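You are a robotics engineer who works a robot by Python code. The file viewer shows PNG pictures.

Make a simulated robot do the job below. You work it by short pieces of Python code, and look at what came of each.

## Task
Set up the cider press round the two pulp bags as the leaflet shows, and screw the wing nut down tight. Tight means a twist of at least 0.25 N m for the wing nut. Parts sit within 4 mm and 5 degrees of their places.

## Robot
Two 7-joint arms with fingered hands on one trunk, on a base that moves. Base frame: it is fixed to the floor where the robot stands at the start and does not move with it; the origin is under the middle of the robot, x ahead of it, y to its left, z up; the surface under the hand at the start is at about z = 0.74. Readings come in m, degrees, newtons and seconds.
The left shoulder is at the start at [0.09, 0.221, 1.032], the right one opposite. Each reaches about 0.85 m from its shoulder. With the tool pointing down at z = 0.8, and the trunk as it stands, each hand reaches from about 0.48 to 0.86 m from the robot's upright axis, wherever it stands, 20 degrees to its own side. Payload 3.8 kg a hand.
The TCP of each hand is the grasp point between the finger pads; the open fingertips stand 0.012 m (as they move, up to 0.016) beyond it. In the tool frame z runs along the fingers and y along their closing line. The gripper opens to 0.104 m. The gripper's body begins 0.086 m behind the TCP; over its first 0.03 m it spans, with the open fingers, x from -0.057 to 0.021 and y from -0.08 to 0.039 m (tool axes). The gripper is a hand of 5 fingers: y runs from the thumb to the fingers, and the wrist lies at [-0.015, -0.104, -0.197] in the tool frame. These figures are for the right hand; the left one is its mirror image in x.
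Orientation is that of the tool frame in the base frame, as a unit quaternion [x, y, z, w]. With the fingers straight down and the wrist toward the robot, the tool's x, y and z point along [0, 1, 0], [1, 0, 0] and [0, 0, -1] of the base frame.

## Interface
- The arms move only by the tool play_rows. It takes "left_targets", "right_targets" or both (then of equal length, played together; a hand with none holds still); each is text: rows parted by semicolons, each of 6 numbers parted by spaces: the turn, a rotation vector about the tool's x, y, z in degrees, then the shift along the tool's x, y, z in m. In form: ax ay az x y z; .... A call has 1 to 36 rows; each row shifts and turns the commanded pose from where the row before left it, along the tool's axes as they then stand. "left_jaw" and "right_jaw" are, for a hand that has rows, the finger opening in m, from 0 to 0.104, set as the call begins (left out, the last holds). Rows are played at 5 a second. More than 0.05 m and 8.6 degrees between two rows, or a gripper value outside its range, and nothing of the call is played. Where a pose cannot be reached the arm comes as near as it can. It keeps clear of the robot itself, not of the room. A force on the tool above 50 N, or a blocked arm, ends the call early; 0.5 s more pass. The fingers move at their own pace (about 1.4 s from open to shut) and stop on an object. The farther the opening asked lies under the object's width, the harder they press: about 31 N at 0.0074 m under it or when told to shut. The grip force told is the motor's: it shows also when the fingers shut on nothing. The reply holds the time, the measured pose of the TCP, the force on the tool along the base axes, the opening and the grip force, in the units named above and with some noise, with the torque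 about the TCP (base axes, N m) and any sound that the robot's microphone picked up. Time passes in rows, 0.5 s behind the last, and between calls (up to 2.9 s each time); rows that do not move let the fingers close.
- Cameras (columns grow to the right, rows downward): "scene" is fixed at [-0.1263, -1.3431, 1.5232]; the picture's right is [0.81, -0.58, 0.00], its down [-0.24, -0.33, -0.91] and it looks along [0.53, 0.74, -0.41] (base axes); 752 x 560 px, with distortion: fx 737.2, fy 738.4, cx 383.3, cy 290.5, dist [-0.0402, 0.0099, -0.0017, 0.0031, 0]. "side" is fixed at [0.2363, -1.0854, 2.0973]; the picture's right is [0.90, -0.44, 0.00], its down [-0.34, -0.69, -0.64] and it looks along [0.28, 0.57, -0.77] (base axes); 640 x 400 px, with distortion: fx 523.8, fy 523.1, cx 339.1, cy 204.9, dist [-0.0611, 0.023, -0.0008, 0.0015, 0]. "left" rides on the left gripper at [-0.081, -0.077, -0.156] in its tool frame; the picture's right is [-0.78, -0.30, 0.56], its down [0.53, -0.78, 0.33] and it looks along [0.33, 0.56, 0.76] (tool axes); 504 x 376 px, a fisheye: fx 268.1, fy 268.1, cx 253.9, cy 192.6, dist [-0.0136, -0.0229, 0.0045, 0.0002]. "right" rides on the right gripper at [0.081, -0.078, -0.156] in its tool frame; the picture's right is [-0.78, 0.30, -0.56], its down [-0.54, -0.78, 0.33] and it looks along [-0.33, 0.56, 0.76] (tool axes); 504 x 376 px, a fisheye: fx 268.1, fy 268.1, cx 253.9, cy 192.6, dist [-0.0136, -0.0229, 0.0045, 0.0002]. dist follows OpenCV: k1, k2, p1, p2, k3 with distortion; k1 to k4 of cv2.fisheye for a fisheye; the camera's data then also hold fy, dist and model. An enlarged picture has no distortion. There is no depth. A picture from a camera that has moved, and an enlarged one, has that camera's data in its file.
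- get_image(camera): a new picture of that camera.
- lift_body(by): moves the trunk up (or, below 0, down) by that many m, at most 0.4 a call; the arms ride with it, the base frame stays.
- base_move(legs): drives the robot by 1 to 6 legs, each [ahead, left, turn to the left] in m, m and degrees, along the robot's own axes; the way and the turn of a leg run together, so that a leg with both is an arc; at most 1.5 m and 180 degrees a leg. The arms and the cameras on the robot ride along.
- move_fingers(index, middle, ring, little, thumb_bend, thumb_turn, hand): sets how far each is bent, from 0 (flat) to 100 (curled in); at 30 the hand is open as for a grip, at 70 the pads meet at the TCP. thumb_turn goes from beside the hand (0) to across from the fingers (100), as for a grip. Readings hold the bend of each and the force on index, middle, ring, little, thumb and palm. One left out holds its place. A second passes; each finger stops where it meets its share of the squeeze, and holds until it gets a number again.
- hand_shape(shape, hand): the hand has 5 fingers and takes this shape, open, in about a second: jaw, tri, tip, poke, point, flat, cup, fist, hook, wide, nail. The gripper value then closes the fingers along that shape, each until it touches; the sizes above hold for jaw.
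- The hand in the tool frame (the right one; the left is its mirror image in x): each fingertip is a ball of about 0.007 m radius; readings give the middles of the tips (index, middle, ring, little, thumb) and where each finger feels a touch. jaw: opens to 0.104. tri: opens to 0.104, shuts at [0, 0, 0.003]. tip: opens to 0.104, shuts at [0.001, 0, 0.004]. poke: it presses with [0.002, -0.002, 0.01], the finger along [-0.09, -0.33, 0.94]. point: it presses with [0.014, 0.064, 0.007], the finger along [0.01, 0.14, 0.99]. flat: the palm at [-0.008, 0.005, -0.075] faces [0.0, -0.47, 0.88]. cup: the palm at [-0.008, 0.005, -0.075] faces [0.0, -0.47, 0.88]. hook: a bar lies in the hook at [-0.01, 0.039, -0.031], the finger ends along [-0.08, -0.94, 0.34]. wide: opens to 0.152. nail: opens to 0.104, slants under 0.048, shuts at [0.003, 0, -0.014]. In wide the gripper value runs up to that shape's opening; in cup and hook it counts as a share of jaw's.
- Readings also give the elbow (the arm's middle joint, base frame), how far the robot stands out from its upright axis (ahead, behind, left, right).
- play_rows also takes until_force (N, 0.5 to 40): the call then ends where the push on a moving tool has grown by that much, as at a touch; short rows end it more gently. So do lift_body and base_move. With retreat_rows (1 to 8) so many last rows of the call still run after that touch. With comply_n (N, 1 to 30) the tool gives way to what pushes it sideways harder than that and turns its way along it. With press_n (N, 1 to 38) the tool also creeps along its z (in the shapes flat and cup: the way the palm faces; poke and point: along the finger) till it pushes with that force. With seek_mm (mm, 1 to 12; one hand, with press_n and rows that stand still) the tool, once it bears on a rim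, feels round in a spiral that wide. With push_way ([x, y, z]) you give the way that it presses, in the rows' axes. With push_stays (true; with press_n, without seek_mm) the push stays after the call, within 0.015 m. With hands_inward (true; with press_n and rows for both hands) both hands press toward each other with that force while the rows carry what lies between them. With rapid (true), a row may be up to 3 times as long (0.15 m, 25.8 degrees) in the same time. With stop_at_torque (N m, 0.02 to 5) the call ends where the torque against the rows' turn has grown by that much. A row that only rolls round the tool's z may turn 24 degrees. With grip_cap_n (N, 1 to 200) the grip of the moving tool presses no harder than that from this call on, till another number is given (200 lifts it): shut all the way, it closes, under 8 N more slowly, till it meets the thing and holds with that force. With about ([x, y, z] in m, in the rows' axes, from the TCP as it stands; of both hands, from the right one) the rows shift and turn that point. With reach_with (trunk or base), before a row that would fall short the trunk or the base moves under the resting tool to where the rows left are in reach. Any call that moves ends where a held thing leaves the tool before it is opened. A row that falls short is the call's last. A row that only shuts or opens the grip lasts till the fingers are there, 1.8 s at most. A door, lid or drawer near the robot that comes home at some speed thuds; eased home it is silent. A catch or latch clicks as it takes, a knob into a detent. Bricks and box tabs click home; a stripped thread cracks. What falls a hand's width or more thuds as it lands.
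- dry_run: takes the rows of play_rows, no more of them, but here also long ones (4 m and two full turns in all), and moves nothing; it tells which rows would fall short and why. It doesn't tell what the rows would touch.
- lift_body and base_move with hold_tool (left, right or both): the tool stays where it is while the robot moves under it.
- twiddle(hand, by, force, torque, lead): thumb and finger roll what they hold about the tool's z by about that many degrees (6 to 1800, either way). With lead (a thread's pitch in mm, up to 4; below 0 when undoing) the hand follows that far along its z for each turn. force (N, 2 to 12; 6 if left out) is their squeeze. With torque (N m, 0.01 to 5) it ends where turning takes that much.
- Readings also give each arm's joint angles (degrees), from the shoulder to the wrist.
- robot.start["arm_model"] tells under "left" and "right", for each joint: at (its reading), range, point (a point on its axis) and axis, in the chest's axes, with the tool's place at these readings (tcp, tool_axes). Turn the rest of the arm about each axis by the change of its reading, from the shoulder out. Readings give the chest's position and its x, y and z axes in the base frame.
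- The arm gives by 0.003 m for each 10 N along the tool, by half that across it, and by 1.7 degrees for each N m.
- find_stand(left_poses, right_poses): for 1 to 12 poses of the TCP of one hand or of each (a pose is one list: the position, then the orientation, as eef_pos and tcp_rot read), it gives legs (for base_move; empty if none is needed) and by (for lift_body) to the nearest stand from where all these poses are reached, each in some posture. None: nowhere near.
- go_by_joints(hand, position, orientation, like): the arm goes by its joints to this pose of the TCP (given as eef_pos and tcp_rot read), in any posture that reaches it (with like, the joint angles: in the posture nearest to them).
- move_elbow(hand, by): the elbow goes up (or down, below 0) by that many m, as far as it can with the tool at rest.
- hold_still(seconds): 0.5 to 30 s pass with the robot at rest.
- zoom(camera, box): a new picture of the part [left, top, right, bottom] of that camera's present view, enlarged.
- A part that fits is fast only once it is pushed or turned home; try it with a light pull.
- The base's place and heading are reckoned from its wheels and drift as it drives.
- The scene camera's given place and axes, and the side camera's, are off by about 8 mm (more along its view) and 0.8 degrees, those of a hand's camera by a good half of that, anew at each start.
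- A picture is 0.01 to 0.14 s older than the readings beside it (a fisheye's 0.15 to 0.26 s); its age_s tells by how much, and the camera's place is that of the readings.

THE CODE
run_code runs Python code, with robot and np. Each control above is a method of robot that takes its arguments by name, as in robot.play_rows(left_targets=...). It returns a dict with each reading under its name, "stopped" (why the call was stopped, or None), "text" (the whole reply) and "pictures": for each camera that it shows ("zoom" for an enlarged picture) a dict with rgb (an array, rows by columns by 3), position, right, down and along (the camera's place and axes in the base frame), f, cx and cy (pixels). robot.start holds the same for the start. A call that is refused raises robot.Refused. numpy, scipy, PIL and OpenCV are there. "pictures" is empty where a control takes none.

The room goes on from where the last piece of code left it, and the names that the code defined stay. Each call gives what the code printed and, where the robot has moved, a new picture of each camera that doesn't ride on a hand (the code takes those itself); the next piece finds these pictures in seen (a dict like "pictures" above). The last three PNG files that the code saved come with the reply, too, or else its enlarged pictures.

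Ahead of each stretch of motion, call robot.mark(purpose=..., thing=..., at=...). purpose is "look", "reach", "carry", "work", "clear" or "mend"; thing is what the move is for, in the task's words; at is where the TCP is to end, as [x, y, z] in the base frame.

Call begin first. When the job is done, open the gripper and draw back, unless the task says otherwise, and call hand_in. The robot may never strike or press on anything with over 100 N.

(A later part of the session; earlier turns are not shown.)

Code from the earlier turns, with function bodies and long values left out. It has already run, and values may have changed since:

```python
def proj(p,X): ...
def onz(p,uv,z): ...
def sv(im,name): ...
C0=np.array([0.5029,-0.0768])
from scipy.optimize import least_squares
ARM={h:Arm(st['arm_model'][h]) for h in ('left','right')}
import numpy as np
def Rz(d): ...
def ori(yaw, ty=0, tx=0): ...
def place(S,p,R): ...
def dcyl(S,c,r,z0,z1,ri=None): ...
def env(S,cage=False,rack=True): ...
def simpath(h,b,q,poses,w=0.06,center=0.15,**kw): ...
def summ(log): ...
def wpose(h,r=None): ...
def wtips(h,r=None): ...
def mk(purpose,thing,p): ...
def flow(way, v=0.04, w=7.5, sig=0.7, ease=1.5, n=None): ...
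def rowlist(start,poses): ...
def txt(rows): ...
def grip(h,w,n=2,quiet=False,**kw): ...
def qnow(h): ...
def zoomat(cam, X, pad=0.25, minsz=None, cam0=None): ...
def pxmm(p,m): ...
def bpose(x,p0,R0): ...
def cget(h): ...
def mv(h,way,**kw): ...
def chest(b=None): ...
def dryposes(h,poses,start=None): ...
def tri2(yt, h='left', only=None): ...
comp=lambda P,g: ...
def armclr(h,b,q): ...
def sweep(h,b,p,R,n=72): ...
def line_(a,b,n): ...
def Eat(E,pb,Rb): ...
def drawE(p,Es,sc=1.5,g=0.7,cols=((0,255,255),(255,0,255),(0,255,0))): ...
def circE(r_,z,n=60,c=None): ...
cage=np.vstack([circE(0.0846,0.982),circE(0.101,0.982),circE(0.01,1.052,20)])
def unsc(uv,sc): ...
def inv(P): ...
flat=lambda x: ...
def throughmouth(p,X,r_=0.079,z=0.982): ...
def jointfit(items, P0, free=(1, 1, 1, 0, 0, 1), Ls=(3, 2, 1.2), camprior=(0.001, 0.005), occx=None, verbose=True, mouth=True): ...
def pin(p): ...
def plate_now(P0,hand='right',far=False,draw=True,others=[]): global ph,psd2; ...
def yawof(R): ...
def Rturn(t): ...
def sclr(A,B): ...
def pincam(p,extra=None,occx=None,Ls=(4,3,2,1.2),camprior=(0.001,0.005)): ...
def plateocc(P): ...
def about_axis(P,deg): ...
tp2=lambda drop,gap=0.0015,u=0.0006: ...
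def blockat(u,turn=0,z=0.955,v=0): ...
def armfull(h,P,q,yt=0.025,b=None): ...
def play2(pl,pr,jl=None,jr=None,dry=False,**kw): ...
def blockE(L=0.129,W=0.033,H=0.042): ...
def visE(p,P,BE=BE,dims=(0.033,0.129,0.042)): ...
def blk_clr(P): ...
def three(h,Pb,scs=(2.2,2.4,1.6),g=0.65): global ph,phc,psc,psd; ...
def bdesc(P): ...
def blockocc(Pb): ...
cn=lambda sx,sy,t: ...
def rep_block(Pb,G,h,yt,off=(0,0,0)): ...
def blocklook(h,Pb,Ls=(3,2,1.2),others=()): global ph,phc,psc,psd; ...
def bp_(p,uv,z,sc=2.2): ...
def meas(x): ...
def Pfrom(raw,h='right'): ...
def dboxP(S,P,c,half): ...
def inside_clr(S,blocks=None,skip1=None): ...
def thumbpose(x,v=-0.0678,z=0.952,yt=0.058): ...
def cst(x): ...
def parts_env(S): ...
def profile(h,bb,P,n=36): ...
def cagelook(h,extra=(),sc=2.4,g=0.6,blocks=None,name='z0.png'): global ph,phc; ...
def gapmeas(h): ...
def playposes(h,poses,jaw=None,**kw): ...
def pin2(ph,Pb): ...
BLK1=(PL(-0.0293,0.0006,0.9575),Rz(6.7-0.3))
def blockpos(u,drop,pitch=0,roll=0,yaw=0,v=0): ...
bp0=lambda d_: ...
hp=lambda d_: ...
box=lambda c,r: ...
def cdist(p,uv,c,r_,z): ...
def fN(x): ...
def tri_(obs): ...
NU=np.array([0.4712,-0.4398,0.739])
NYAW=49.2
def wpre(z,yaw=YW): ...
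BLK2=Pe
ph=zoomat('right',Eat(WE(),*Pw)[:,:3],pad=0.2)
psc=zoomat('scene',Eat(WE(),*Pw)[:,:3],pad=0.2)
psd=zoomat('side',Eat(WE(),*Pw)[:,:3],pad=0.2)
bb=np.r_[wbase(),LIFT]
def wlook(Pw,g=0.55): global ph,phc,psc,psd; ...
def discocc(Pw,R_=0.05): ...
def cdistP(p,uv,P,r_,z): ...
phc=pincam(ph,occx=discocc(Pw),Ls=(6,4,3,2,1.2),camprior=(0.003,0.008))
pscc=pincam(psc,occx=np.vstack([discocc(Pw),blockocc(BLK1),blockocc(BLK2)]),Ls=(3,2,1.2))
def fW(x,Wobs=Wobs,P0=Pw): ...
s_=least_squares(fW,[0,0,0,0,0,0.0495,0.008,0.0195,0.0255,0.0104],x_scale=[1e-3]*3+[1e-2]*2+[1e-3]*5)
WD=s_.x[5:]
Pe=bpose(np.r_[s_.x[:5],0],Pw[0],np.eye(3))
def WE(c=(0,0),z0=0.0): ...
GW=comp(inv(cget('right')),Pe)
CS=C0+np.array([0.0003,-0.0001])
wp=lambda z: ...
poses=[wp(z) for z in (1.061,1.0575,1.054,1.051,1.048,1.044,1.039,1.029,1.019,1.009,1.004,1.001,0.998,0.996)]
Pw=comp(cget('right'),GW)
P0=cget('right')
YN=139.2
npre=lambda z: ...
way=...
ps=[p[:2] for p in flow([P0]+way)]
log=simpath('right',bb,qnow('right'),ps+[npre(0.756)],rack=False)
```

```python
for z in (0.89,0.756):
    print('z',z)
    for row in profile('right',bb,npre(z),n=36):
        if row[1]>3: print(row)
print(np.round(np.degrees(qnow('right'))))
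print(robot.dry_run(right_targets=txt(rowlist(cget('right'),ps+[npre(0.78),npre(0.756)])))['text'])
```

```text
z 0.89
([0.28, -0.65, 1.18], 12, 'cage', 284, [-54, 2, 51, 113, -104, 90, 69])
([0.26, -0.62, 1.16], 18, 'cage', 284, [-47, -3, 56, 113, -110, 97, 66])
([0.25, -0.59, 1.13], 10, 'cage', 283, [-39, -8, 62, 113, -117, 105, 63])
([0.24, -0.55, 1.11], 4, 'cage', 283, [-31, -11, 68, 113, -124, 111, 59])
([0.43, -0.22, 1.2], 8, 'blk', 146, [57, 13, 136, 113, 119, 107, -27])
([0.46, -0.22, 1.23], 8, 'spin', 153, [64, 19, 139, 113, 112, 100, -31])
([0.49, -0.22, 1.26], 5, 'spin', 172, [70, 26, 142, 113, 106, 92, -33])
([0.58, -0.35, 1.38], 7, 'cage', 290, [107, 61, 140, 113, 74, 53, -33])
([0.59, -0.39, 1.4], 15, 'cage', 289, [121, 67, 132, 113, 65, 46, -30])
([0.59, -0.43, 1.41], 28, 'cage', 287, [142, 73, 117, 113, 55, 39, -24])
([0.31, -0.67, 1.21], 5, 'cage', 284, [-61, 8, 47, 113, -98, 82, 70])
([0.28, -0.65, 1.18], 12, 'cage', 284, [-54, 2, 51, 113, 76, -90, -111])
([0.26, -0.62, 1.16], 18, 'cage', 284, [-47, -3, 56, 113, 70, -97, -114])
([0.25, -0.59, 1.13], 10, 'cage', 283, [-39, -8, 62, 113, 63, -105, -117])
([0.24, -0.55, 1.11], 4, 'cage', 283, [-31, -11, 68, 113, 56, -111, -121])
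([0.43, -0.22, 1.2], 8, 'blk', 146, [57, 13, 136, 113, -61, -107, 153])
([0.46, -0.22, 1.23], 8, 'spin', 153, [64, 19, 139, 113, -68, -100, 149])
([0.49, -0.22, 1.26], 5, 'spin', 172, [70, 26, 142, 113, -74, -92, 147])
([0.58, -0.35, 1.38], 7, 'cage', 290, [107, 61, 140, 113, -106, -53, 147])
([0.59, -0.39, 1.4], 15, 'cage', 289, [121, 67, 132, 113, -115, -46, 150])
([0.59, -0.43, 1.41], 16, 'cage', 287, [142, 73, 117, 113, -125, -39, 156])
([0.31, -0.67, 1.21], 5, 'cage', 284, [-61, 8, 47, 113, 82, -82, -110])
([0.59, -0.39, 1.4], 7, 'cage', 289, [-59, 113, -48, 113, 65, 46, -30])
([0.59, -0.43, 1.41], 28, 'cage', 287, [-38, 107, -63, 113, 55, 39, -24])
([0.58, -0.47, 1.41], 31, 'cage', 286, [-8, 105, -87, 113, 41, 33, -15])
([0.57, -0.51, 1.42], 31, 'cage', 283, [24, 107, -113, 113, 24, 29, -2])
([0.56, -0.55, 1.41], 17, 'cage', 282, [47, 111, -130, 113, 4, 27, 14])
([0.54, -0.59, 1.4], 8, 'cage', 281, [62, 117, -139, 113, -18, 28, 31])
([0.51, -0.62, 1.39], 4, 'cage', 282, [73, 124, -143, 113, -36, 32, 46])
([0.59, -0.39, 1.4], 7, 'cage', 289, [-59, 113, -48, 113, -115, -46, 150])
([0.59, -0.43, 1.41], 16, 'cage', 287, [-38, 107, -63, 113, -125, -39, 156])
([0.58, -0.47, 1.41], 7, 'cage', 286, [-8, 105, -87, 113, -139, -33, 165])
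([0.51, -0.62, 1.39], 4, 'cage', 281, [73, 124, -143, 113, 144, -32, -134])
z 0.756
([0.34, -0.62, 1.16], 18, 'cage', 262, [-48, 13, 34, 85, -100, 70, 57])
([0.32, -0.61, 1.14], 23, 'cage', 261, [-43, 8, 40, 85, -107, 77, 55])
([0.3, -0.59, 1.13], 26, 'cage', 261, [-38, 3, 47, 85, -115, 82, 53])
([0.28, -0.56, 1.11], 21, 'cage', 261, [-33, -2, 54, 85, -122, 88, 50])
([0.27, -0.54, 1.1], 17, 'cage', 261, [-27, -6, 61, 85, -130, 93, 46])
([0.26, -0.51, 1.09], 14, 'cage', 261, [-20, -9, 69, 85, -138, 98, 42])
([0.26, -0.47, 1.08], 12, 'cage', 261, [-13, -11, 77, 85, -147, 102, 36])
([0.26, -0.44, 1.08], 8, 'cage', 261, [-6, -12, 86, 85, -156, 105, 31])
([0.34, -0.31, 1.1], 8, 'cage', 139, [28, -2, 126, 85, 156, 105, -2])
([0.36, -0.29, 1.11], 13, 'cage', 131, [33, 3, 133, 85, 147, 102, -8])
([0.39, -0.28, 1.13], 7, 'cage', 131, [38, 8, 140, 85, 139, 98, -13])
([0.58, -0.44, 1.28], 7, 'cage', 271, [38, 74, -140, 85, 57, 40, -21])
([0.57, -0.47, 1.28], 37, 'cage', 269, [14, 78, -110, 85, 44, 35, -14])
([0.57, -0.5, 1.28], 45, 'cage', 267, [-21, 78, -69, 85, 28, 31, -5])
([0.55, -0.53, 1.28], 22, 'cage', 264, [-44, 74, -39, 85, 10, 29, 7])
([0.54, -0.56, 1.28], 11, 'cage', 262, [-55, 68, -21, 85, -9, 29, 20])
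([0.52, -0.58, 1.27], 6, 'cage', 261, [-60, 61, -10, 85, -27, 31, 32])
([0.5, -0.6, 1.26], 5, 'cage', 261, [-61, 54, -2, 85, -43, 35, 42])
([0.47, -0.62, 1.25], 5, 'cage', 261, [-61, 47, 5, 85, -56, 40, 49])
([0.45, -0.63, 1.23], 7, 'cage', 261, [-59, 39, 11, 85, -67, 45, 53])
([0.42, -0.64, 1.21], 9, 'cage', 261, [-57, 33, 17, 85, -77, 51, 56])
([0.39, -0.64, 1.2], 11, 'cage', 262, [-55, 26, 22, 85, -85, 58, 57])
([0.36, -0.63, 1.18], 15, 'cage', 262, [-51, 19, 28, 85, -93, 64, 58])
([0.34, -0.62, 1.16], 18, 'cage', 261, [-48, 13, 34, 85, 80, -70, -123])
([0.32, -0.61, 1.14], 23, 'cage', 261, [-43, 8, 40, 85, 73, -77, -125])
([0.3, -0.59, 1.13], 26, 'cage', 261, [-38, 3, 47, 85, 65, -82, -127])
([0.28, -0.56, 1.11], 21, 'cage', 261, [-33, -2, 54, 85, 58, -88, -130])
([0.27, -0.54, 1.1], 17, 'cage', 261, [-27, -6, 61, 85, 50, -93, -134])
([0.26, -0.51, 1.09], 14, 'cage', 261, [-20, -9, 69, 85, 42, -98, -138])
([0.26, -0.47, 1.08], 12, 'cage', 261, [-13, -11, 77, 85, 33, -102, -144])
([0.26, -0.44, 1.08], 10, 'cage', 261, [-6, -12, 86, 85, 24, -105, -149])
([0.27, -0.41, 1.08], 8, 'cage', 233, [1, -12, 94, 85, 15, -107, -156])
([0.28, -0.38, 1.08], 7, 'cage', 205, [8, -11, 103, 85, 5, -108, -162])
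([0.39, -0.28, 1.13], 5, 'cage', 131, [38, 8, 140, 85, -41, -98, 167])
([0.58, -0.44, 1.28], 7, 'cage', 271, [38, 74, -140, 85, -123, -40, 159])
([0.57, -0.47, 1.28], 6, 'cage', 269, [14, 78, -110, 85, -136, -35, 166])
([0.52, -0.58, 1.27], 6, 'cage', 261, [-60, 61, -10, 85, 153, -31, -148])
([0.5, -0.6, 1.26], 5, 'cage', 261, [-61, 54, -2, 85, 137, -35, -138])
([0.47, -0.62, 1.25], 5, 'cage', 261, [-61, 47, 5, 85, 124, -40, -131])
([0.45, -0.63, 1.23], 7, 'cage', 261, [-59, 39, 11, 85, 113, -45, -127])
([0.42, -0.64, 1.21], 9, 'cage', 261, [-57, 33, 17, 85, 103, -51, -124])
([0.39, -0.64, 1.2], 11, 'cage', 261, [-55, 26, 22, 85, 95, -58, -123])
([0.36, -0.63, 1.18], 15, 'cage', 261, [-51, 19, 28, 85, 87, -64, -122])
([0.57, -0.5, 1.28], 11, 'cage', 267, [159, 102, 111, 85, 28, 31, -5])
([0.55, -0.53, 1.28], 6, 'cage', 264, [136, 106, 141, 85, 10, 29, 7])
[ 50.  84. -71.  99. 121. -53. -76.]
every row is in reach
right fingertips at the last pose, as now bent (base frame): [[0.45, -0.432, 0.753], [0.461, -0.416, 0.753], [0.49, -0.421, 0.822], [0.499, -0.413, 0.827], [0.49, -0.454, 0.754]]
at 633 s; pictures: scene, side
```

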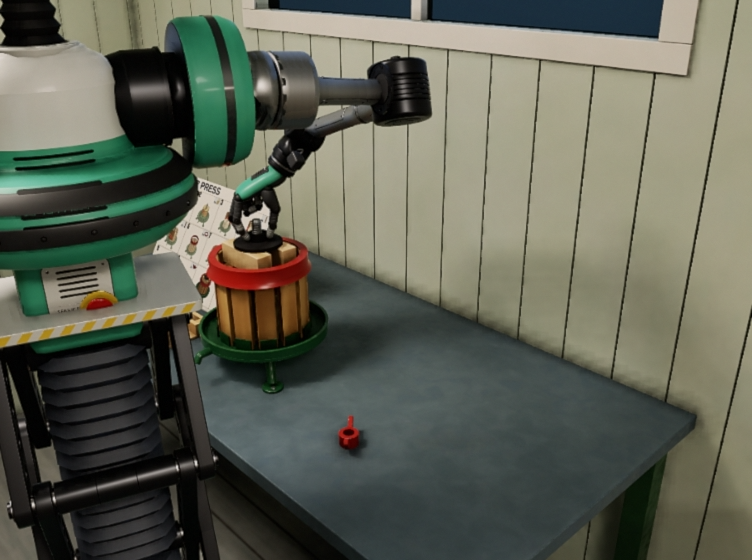

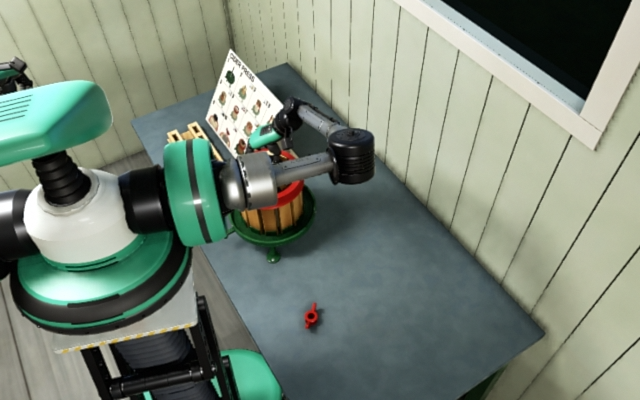

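```python
Pup=(P0[0]+[0,-0.012,0.068],P0[1])
qa=simpath('right',bb,qnow('right'),[Pup]*2,rack=False,center=0.0)[-1][4]
Q,m,El=sweep('right',bb,*npre(0.81),n=180); cand=[(np.abs(q-qa).max()-0.01*m_,q,m_) for q,m_ in zip(Q,m) if m_>30]
qb=min(cand,key=lambda t:t[0])[1]; print(np.round(np.degrees(qa)),np.round(np.degrees(qb)))
c_,Rc_=chest(bb)
print([a for a in dir(ARM['right']) if not a.startswith('_')])
def fkw(h,q):
    out=ARM[h].fk(q); return c_+Rc_@out[0],Rc_@out[1]
for t in np.linspace(0,1,11):
    q=qa+(qb-qa)*t; P=fkw('right',q); S=place(tri2(0.037,'right'),*P); D=env(S,rack=False); D['cage']=dcyl(S,C0,0.108,0.8,1.03).min(); k=min(D,key=D.get)
    print(round(t,1),np.round(P[0],3),np.round(P[1][:,2],2),k,round(D[k],3))
```

```text
[ 54.  91. -68. 106. 123. -59. -71.] [ -3.  89. -91.  98.  39.  32. -13.]
['R0', 'at', 'ax', 'fk', 'ik', 'pt', 'rng', 'tcp']
0.0 [ 0.501 -0.091  1.093] [ 0.    0.03 -1.  ] spindle 0.036
0.1 [ 0.527 -0.102  1.035] [ 0.1  -0.02 -1.  ] spindle -0.013
0.2 [ 0.551 -0.12   0.984] [ 0.18 -0.06 -0.98] cage -0.065
0.3 [ 0.57  -0.144  0.938] [ 0.26 -0.08 -0.96] cage -0.079
0.4 [ 0.582 -0.173  0.9  ] [ 0.31 -0.08 -0.95] cage -0.052
0.5 [ 0.587 -0.205  0.867] [ 0.35 -0.06 -0.94] cage -0.023
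0.6 [ 0.582 -0.242  0.841] [ 0.35 -0.03 -0.94] base -0.005
0.7 [ 0.567 -0.282  0.82 ] [ 0.32 -0.   -0.95] base 0.016
0.8 [ 0.542 -0.329  0.807] [ 0.25  0.02 -0.97] table 0.049
0.9 [ 0.51  -0.381  0.803] [ 0.14  0.02 -0.99] table 0.048
1.0 [ 0.471 -0.44   0.81 ] [ 0. -0. -1.] table 0.059
at 633 s; pictures: none, as the robot has not moved
```

```python
def jcheck(qa,qb,n=11,verbose=False):
    out=[]
    for t in np.linspace(0,1,n):
        q=qa+(qb-qa)*t; P=fkw('right',q); S=place(tri2(0.037,'right'),*P); D=env(S,rack=False); D['cage']=dcyl(S,C0,0.108,0.8,1.03).min(); D['nut']=dcyl(S,NU[:2],0.041,0.739,0.772).min(); k=min(D,key=D.get); out.append((D[k],k,np.round(P[0],3),np.round(P[1][:,2],2)))
        if verbose: print(round(t,1),out[-1])
    return min(out,key=lambda t:t[0])
for mid in [(0.495,-0.22,1.08),(0.48,-0.28,1.04),(0.46,-0.32,0.99),(0.44,-0.33,0.95)]:
    Pm=(np.array(mid),ori(143))
    way=[(P0[0]+[0,0,0.035],P0[1],0.025),(P0[0]+[0,-0.02,0.072],P0[1],0.035),Pm]
    ps=[p[:2] for p in flow([P0]+way)]
    log=simpath('right',bb,qnow('right'),ps,rack=False,center=0.0); qa=log[-1][4]
    qb=min([(np.abs(q-qa).max()-0.01*m_,q,m_) for q,m_ in zip(Q,m) if m_>30],key=lambda t:t[0])[1]
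    print(mid,len(ps),np.round(np.degrees(qa)),np.round(np.degrees(qb)),jcheck(qa,qb), min(dcyl(place(tri2(0.037,'right'),*P),C0,0.108,0.8,0.985).min() for P in ps[3:]))
jcheck(qa,qb,verbose=True)
```

```text
(0.495, -0.22, 1.08) 8 [ 51. 117. -79. 125. 133. -46. -82.] [ -3.  89. -91.  98.  39.  32. -13.] (np.float64(-0.0035268853542386094), 'cage', array([ 0.554, -0.237,  0.997]), array([ 0.2 , -0.1 , -0.98])) 0.08406649381299261
(0.48, -0.28, 1.04) 9 [ 50. 123. -91. 130. 136. -39. -95.] [ -3.  89. -91.  98.  39.  32. -13.] (np.float64(0.02602189083024415), 'nut', array([ 0.471, -0.44 ,  0.81 ]), array([ 0., -0., -1.])) 0.06347001860798218
(0.46, -0.32, 0.99) 11 [  49.  121. -103.  130.  137.  -30. -106.] [ -3.  89. -91.  98.  39.  32. -13.] (np.float64(0.02602189083024415), 'nut', array([ 0.471, -0.44 ,  0.81 ]), array([ 0., -0., -1.])) 0.04653560907191682
(0.44, -0.33, 0.95) 12 [  48.  115. -111.  128.  139.  -23. -111.] [ -3.  89. -91.  98.  39.  32. -13.] (np.float64(0.02602189083024415), 'nut', array([ 0.471, -0.44 ,  0.81 ]), array([ 0., -0., -1.])) 0.033415542631396525
0.0 (np.float64(0.08864576618871257), 'cage', array([ 0.44, -0.33,  0.95]), array([ 0., -0., -1.]))
0.1 (np.float64(0.09724222630255022), 'cage', array([ 0.472, -0.349,  0.924]), array([ 0.11, -0.08, -0.99]))
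0.2 (np.float64(0.10652582540877573), 'cage', array([ 0.501, -0.362,  0.904]), array([ 0.21, -0.12, -0.97]))
0.3 (np.float64(0.10177793170711935), 'nut', array([ 0.524, -0.371,  0.886]), array([ 0.28, -0.13, -0.95]))
0.4 (np.float64(0.0882986696883235), 'nut', array([ 0.541, -0.376,  0.871]), array([ 0.33, -0.12, -0.94]))
0.5 (np.float64(0.07802914553294943), 'nut', array([ 0.55 , -0.379,  0.858]), array([ 0.35, -0.09, -0.93]))
0.6 (np.float64(0.06716155901595819), 'nut', array([ 0.549, -0.383,  0.845]), array([ 0.34, -0.06, -0.94]))
0.7 (np.float64(0.05325793305308748), 'nut', array([ 0.541, -0.388,  0.833]), array([ 0.3 , -0.02, -0.95]))
0.8 (np.float64(0.03711257020524001), 'nut', array([ 0.524, -0.399,  0.822]), array([ 0.23,  0.01, -0.97]))
0.9 (np.float64(0.02657747426650066), 'nut', array([ 0.5  , -0.415,  0.814]), array([ 0.12,  0.02, -0.99]))
1.0 (np.float64(0.02602189083024415), 'nut', array([ 0.471, -0.44 ,  0.81 ]), array([ 0., -0., -1.]))
at 633 s; pictures: none, as the robot has not moved
```

```python
mk('clear','washer',P0[0]+[0,0,0.07])
r=grip('right',0.056,n=3)
print(r['right_finger forces'])
assert max(r['right_finger forces'])<1
P0=cget('right')
way=[(P0[0]+[0,0,0.035],P0[1],0.025),(P0[0]+[0,-0.02,0.072],P0[1],0.035),(np.array([0.475,-0.24,1.06]),ori(146),0.045),(np.array([0.465,-0.40,0.90]),ori(140),0.045),npre(0.805)+(0.03,)]
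ps=[p[:2] for p in flow([P0]+way)]
print(min(dcyl(place(tri2(0.037,'right'),*P),C0,0.108,0.8,0.985).min() for P in ps[3:]))
n_,t_=dryposes('right',ps+[npre(0.78),npre(0.756)]); print(t_); assert t_==['every row is in reach']
mk('reach','wing nut',way[-1][0])
r=mv('right',way,jaw=0.056)
def NE():
    E=[circE(0.0165,0.0226,30,(0,0)),circE(0.0102,0.0226,20,(0,0)),circE(0.018,0.0,30,(0,0))]
    for s in (1,-1):
        for y in (-0.0035,0.0035): E.append(line_((s*0.019,y,0.022),(s*0.038,y,0.032),6))
    return np.vstack(E)
Pn=(NU.copy(),Rz(NYAW))
ph=zoomat('right',Eat(NE(),*Pn)[:,:3],pad=0.35)
sv(drawE(ph,[Eat(NE(),*Pn)],sc=2.0,g=0.6),'z0.png')
psd=zoomat('side',cage[:,:3],pad=0.05); psc=zoomat('scene',cage[:,:3],pad=0.05)
sv(drawE(psd,[Eat(visE(psd,BLK1),*BLK1),Eat(visE(psd,BLK2),*BLK2)],sc=2.0),'z1.png')
sv(drawE(psc,[Eat(WE(),np.r_[C0,0.9995],np.eye(3))],sc=1.8),'z2.png')
```

```text
right t=634.9 stop: None p [ 0.5015 -0.0788  1.0234] yaw 149.9 z [ 0.002  0.02  -1.   ] F [-0.7, 0.0, 0.4] M [0.0, 0.01, -0.01] w 0.0563 g 0.1 [0.0, 0.0, 0.0, 0.1, 0.1, 0.0] q [49.9, 84.0, -71.2, 99.0, 121.0, -52.8, -75.9] 
   >> left_mean force: [-0.12, 0.01, -0.05]
   >> right_mean force: [-0.02, -0.17, -0.36]
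   >> right joints allow a turn about the tool's z of: [30.0, -130.0]
   >> stops so far: 2
[0.0, 0.0, 0.0, 0.1, 0.1, 0.0]
0.06587214030199784
['every row is in reach']
right t=640.0 stop: None p [ 0.4729 -0.4391  0.806 ] yaw 139.2 z [ 0.001  0.001 -1.   ] F [0.6, 0.6, 0.1] M [0.02, 0.03, 0.02] w 0.0566 g 0.0 [0.0, 0.0, 0.1, 0.0, 0.1, 0.1] q [-53.6, 11.3, 38.3, 97.1, 80.0, -74.1, -117.6] 
   >> right joints allow a turn about the tool's z of: [60.0, -220.0]
   >> stops so far: 2
at 640 s; pictures: scene, side, z0.png, z1.png, z2.png
```

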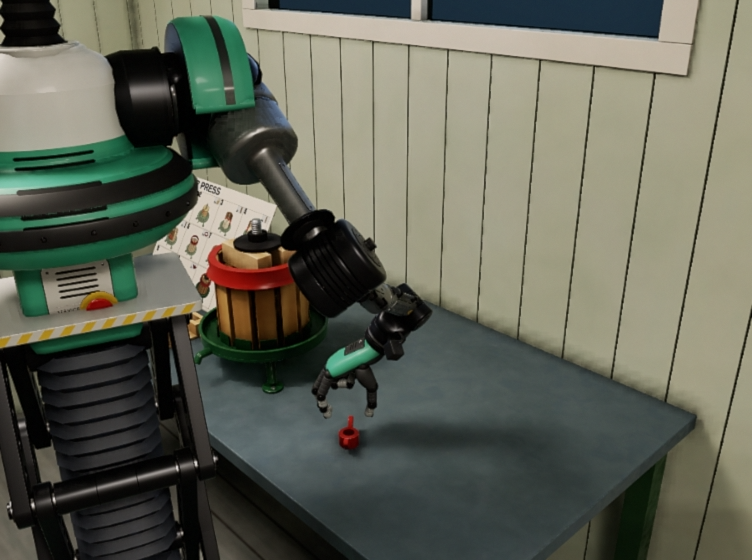

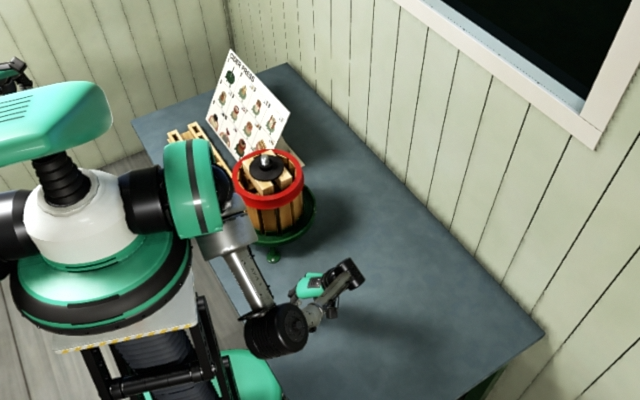

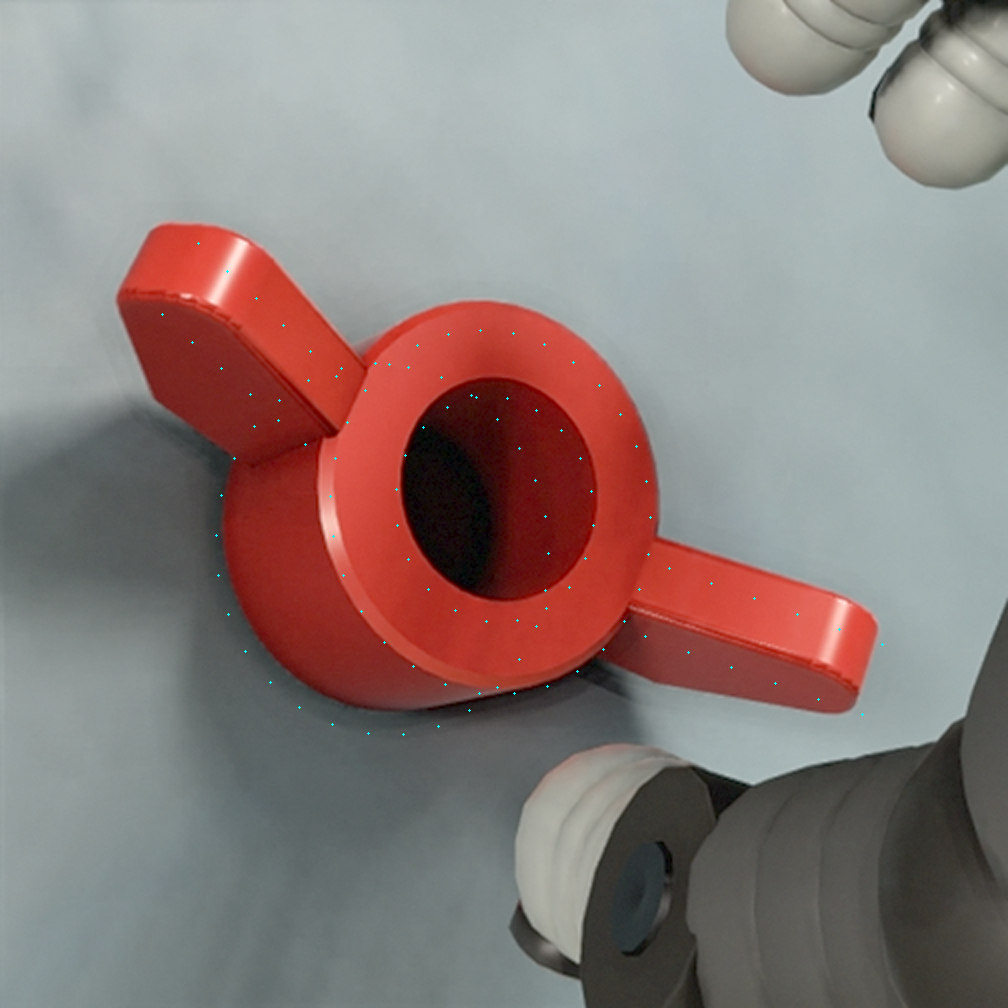

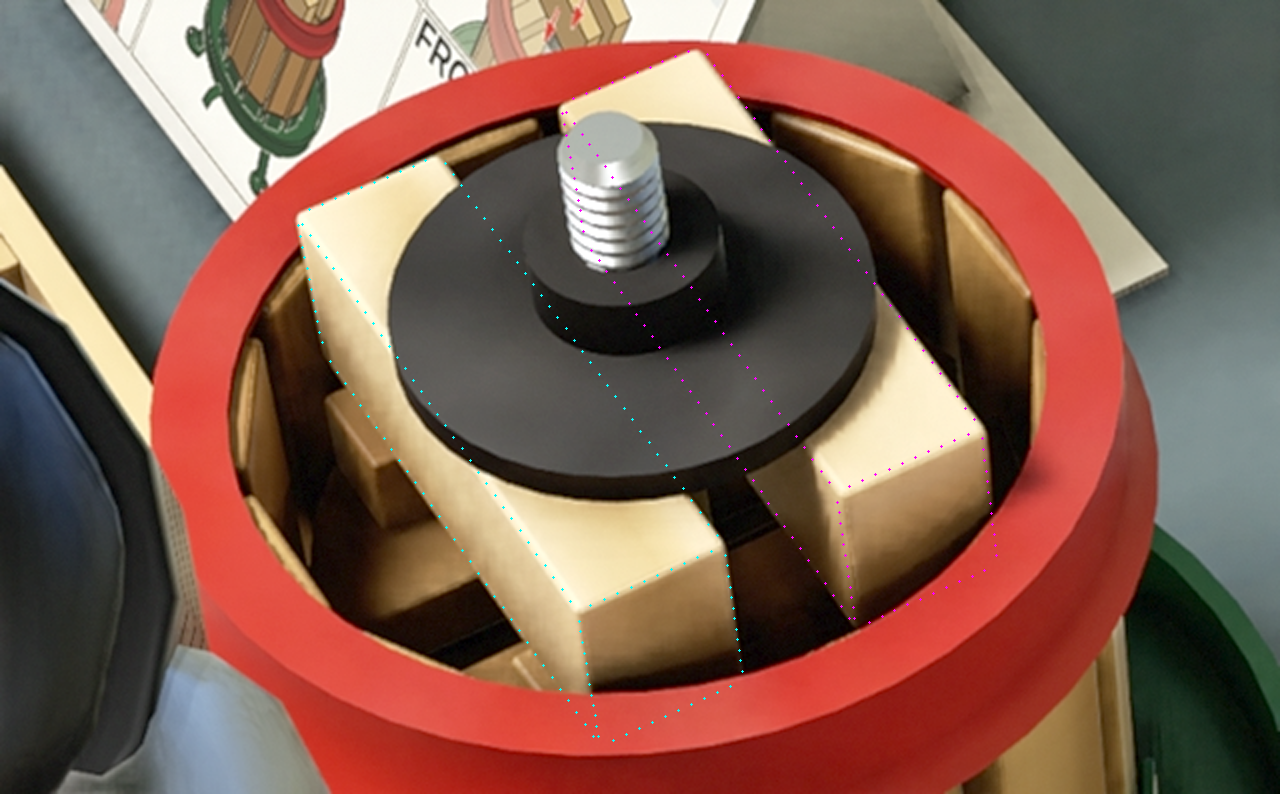

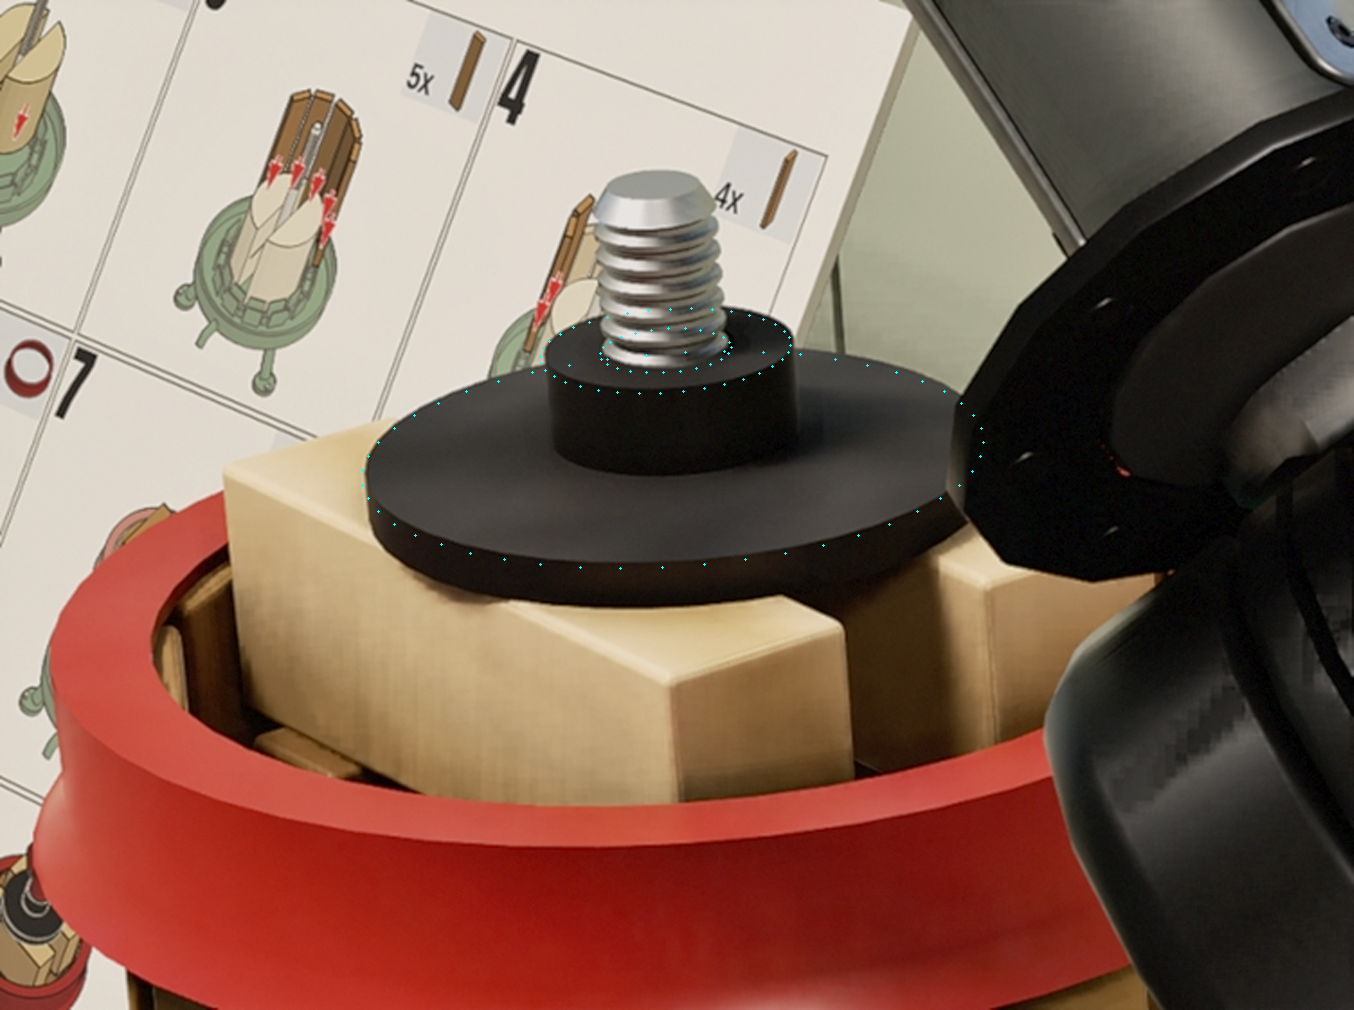

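```python
cn_=onz(ph,unsc((499,488),2.0),0.7616); print('hand cam centre',cn_, cn_[:2]-NU[:2])
w1=onz(ph,unsc((218,268),2.0),0.7712); w2=onz(ph,unsc((835,632),2.0),0.7712); print(w1,w2,np.degrees(np.arctan2(*(w2-w1)[[1,0]])),np.linalg.norm(w2-w1))
print(cget('right')[0],wpose('right')[0])
T=wtips('right'); print(np.round(T,4))
psc=zoomat('scene',np.vstack([T,NU[None]]),pad=0.3)
im=drawE(psc,[Eat(NE(),*Pn),np.c_[T,np.zeros((len(T),3))]],sc=1.8); sv(im,'z0.png')
```

```text
hand cam centre [ 0.4696 -0.439   0.7616] [-0.0016  0.0008]
[ 0.4461 -0.4652  0.7712] [ 0.4909 -0.4138  0.7712] 48.96411048955485 0.06810749917546946
[ 0.4712 -0.4398  0.805 ] [ 0.4729 -0.4391  0.806 ]
[[ 0.4414 -0.4221  0.8024]
 [ 0.4525 -0.4095  0.8019]
 [ 0.4948 -0.4239  0.8608]
 [ 0.5037 -0.4167  0.8684]
 [ 0.4998 -0.4636  0.8035]]
at 640 s; pictures: z0.png
```

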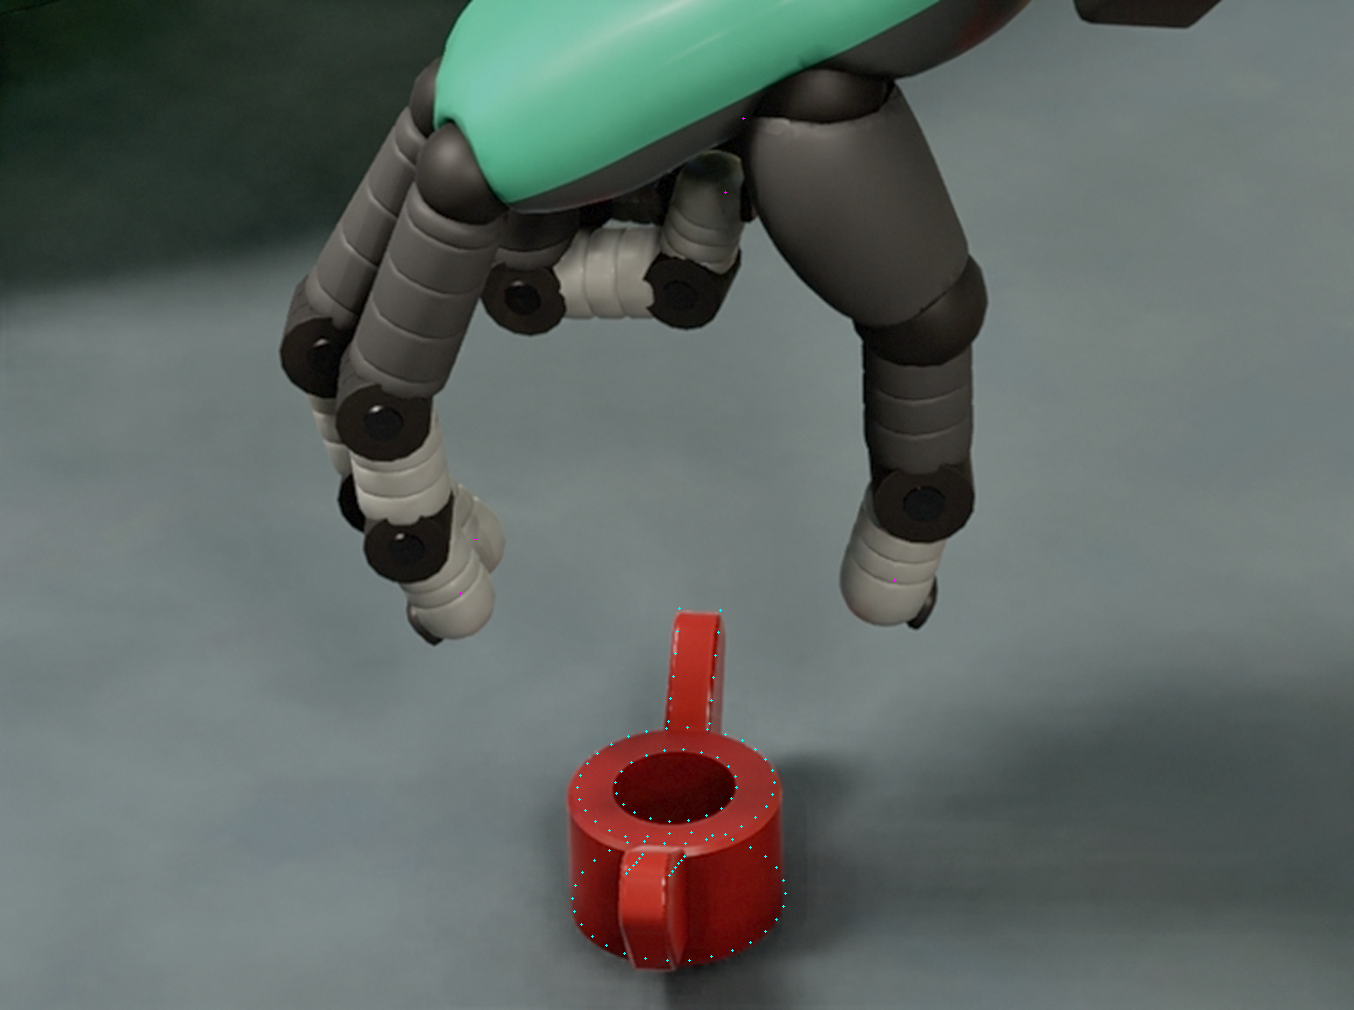

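```python
NC=np.array([0.4703,-0.4393]); YN=139.0
ty=ori(YN)[:2,1]; tx=ori(YN)[:2,0]
tg=NC+0.001*ty+0.0005*tx
poses=[(np.r_[tg,z],ori(YN)) for z in (0.795,0.78,0.768,0.76,0.756)]
mk('reach','wing nut',poses[-1][0])
r=playposes('right',poses,0.056,until_force=3)
assert not r['stopped']
r=grip('right',0.0,n=3,grip_cap_n=20)
print(r['right_fingertips'])
P0=cget('right'); GN=comp(inv(P0),(np.r_[NC,0.739],Rz(YN-90)))
def nlook(Pn,wide=False,g=0.6):
    global ph,psc,psd
    X=Eat(NE(),*Pn)[:,:3]
    ph=zoomat('right',np.vstack([X,cage[:,:3]]) if wide else X,pad=0.02 if wide else 0.35); psc=zoomat('scene',X,pad=0.35); psd=zoomat('side',X,pad=0.35)
    for i,(p,sc) in enumerate(((ph,2.2),(psc,1.8),(psd,1.5))): sv(drawE(p,[Eat(NE(),*Pn)],sc=sc,g=g),'z%d.png'%i)
nlook(comp(P0,GN))
```

```text
right t=642.4 stop: None p [ 0.4673 -0.4386  0.7568] yaw 139.3 z [ 0.001  0.001 -1.   ] F [0.8, 0.2, -0.1] M [0.04, -0.01, -0.02] w 0.0566 g 0.1 [0.1, 0.0, 0.0, 0.0, 0.0, 0.0] q [-47.4, 12.1, 34.7, 86.0, 78.7, -70.8, -123.1] 
   >> right joints allow a turn about the tool's z of: [60.0, -240.0]
   >> stops so far: 2
right t=644.3 stop: None p [ 0.4675 -0.4389  0.7564] yaw 139.2 z [ 0.001  0.001 -1.   ] F [0.7, 0.0, -0.6] M [0.05, -0.02, 0.01] w 0.0271 g 13.8 [5.9, 6.9, 0.0, 0.0, 14.0, 0.1] q [-47.4, 12.1, 34.7, 85.9, 78.7, -70.8, -123.1] 
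   >> left_mean force: [0.05, 0.04, 0.09]
   >> right_mean force: [0.16, 0.03, -0.12]
   >> right_touch: [[0.0079, 0.0157, 0.0037], [-0.0063, 0.0152, 0.0037], -, -, [0.0005, -0.0194, 0.0029]]
   >> right joints allow a turn about the tool's z of: [60.0, -240.0]
   >> stops so far: 2
[[0.0088, 0.0176, 0.0028], [-0.0091, 0.0181, 0.0037], [-0.0241, -0.0071, -0.0605], [-0.0356, -0.0083, -0.0659], [-0.0002, -0.0238, 0.0039]]
at 644 s; pictures: scene, side, z0.png, z1.png, z2.png
```

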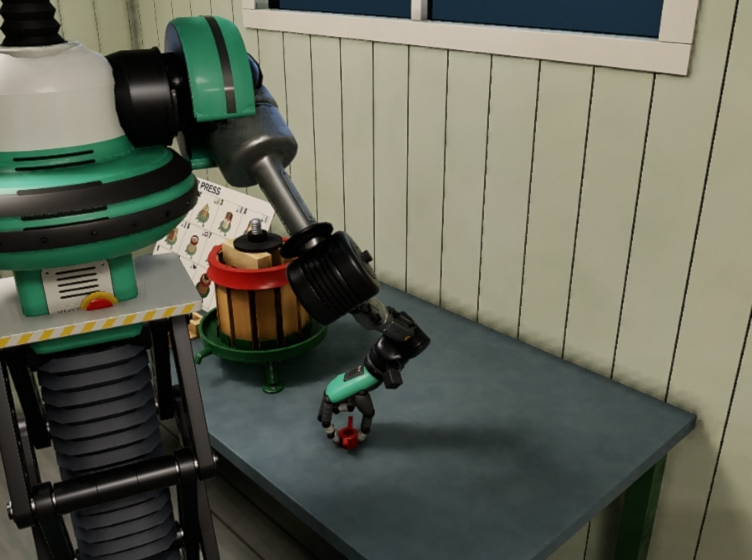

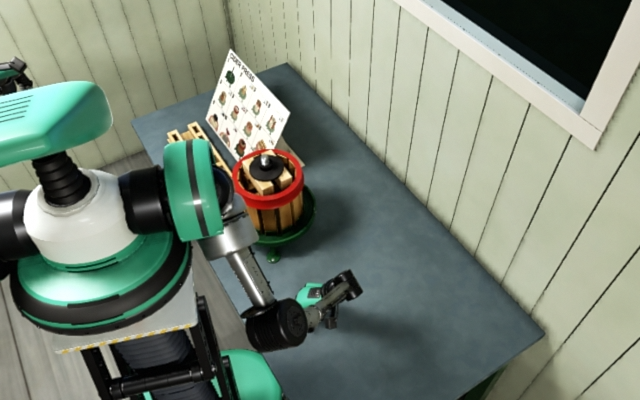

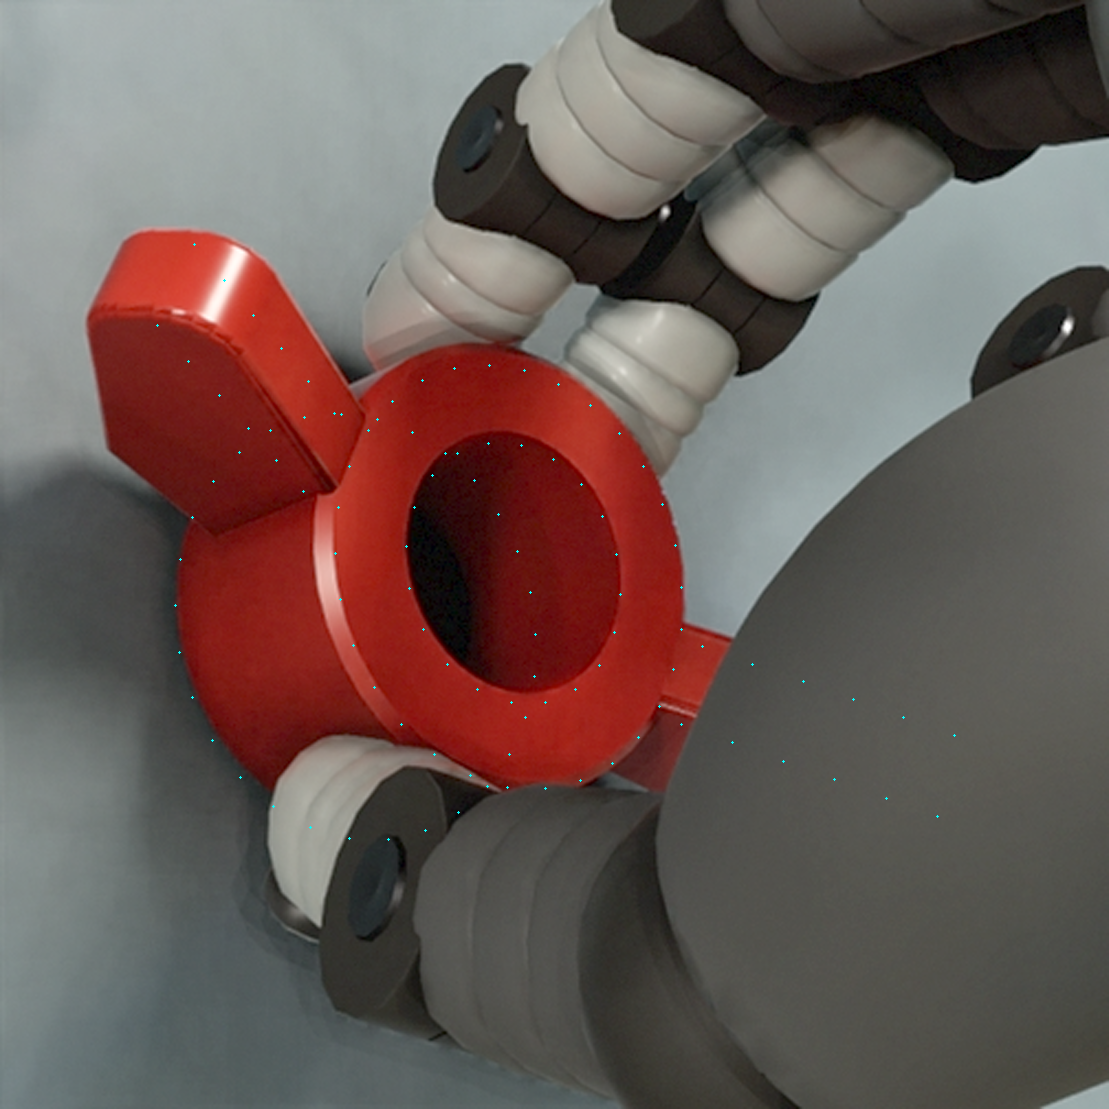

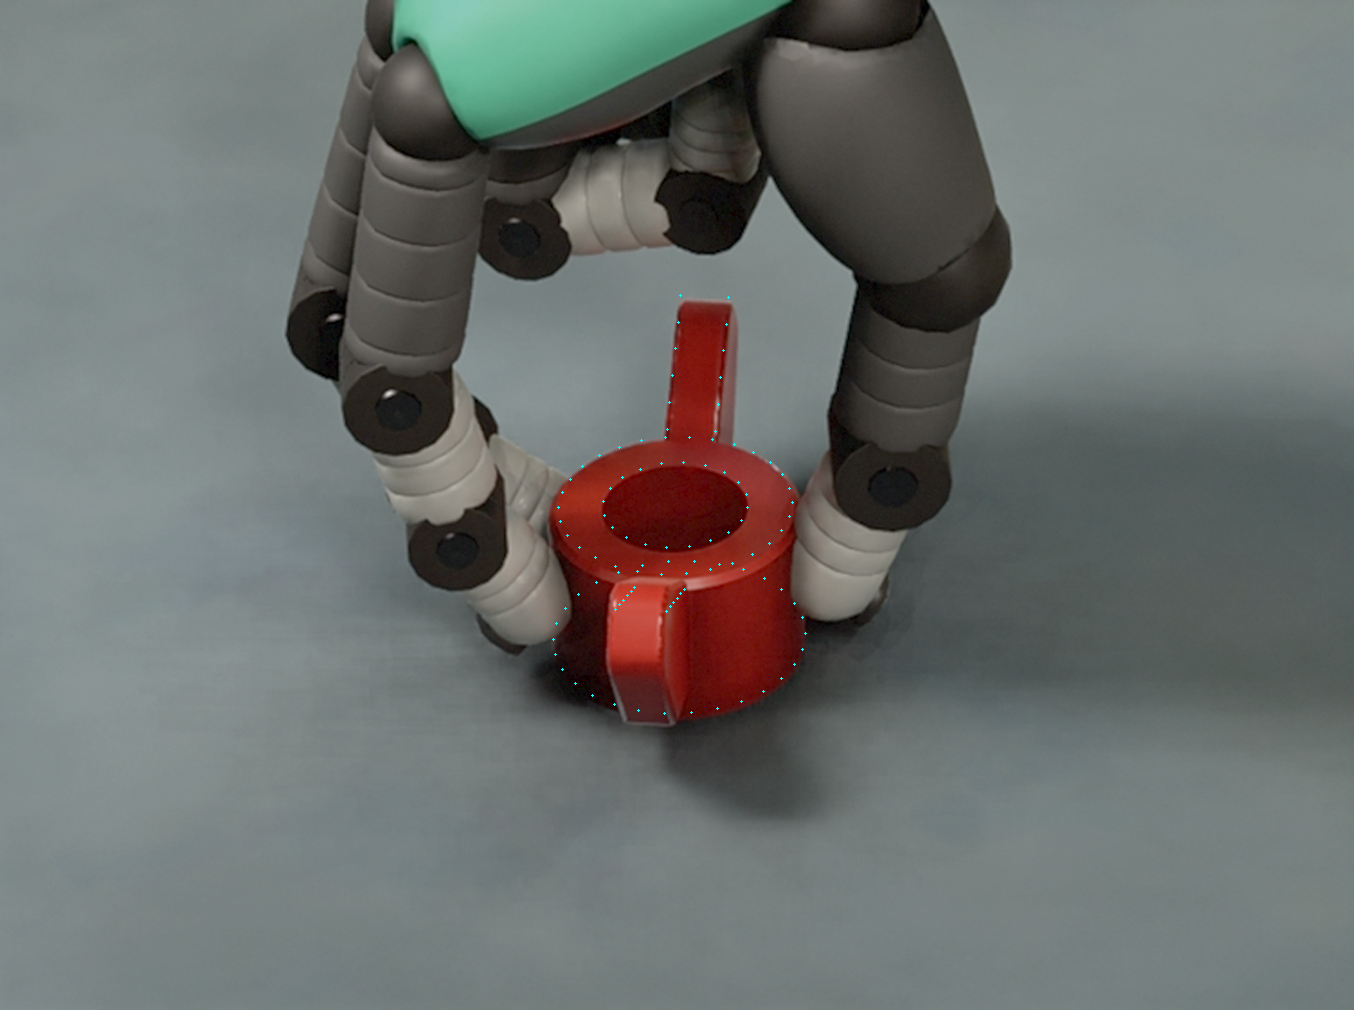

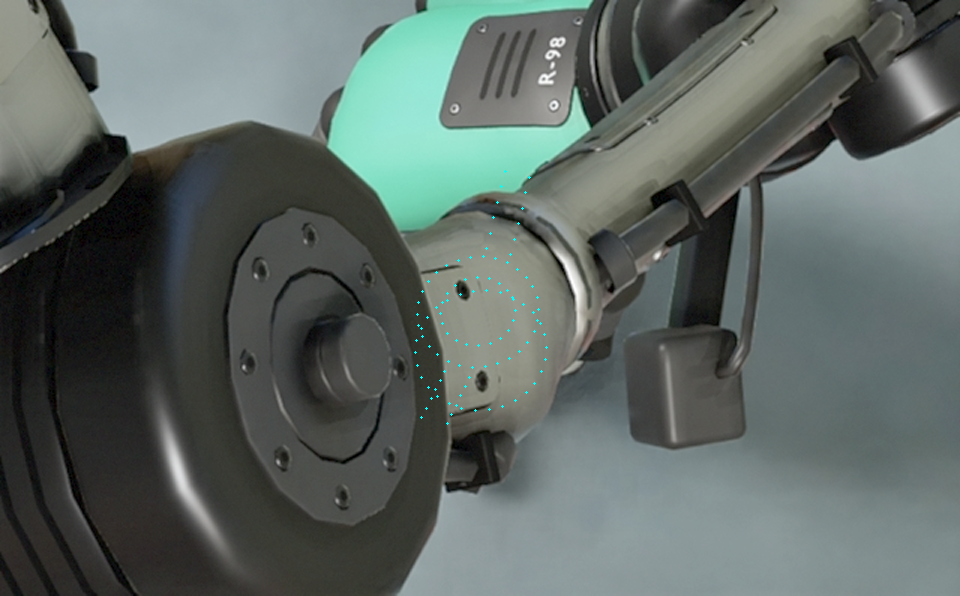

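```python
P0=cget('right')
def carryway(Ys): return [(P0[0]+[0,0,0.03],P0[1],0.025),(np.array([0.47,-0.40,0.90]),ori(YN+0.15*(Ys-YN))),(np.array([0.48,-0.27,1.05]),ori(YN+0.55*(Ys-YN))),(np.array([0.497,-0.13,1.105]),ori(YN+0.9*(Ys-YN))),(np.r_[C0,1.082],ori(Ys),0.015)]
for Ys in (200,230,250,270,290):
    ps=[p[:2] for p in flow([P0]+carryway(Ys))]
    sub=ps[::2]+[ps[-1]]
    turn=[(np.r_[C0,1.066],ori(Ys-d)) for d in range(0,341,20)]
    n_,t_=dryposes('right',sub+turn); print(Ys,len(ps),len(sub),t_)
```

```text
200 19 11 ['right hand would fall short: row 25, 26, 27, 28, 29 (row 25: joint 6, 7 at its end (1 is at the shoulder); short by 0.001 m and 6.0 degrees; another posture of the arm reaches the last pose; with reach_with the robot looks for a place from which the rows are in reach)']
230 19 11 ['right hand would fall short: row 27, 28, 29 (row 27: joint 6, 7 at its end (1 is at the shoulder); short by 0.003 m and 16.0 degrees; another posture of the arm reaches the last pose; with reach_with the robot looks for a place from which the rows are in reach)']
250 21 12 ['right hand would fall short: row 29, 30 (row 29: joint 6, 7 at its end (1 is at the shoulder); short by 0.002 m and 16.0 degrees; another posture of the arm reaches the last pose; with reach_with the robot looks for a place from which the rows are in reach)']
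270 23 13 ['right hand would fall short: row 31 (row 31: joint 6, 7 at its end (1 is at the shoulder); short by 0.002 m and 16.0 degrees; another posture of the arm reaches the last pose; with reach_with the robot looks for a place from which the rows are in reach)']
290 25 14 ['right hand would fall short: row 13, 14, 15 (row 13: joint 6, 7 at its end (1 is at the shoulder); short by 0.009 m and 2.0 degrees; another posture of the arm reaches the last pose; with reach_with the robot looks for a place from which the rows are in reach)']
at 644 s; pictures: scene, side
```

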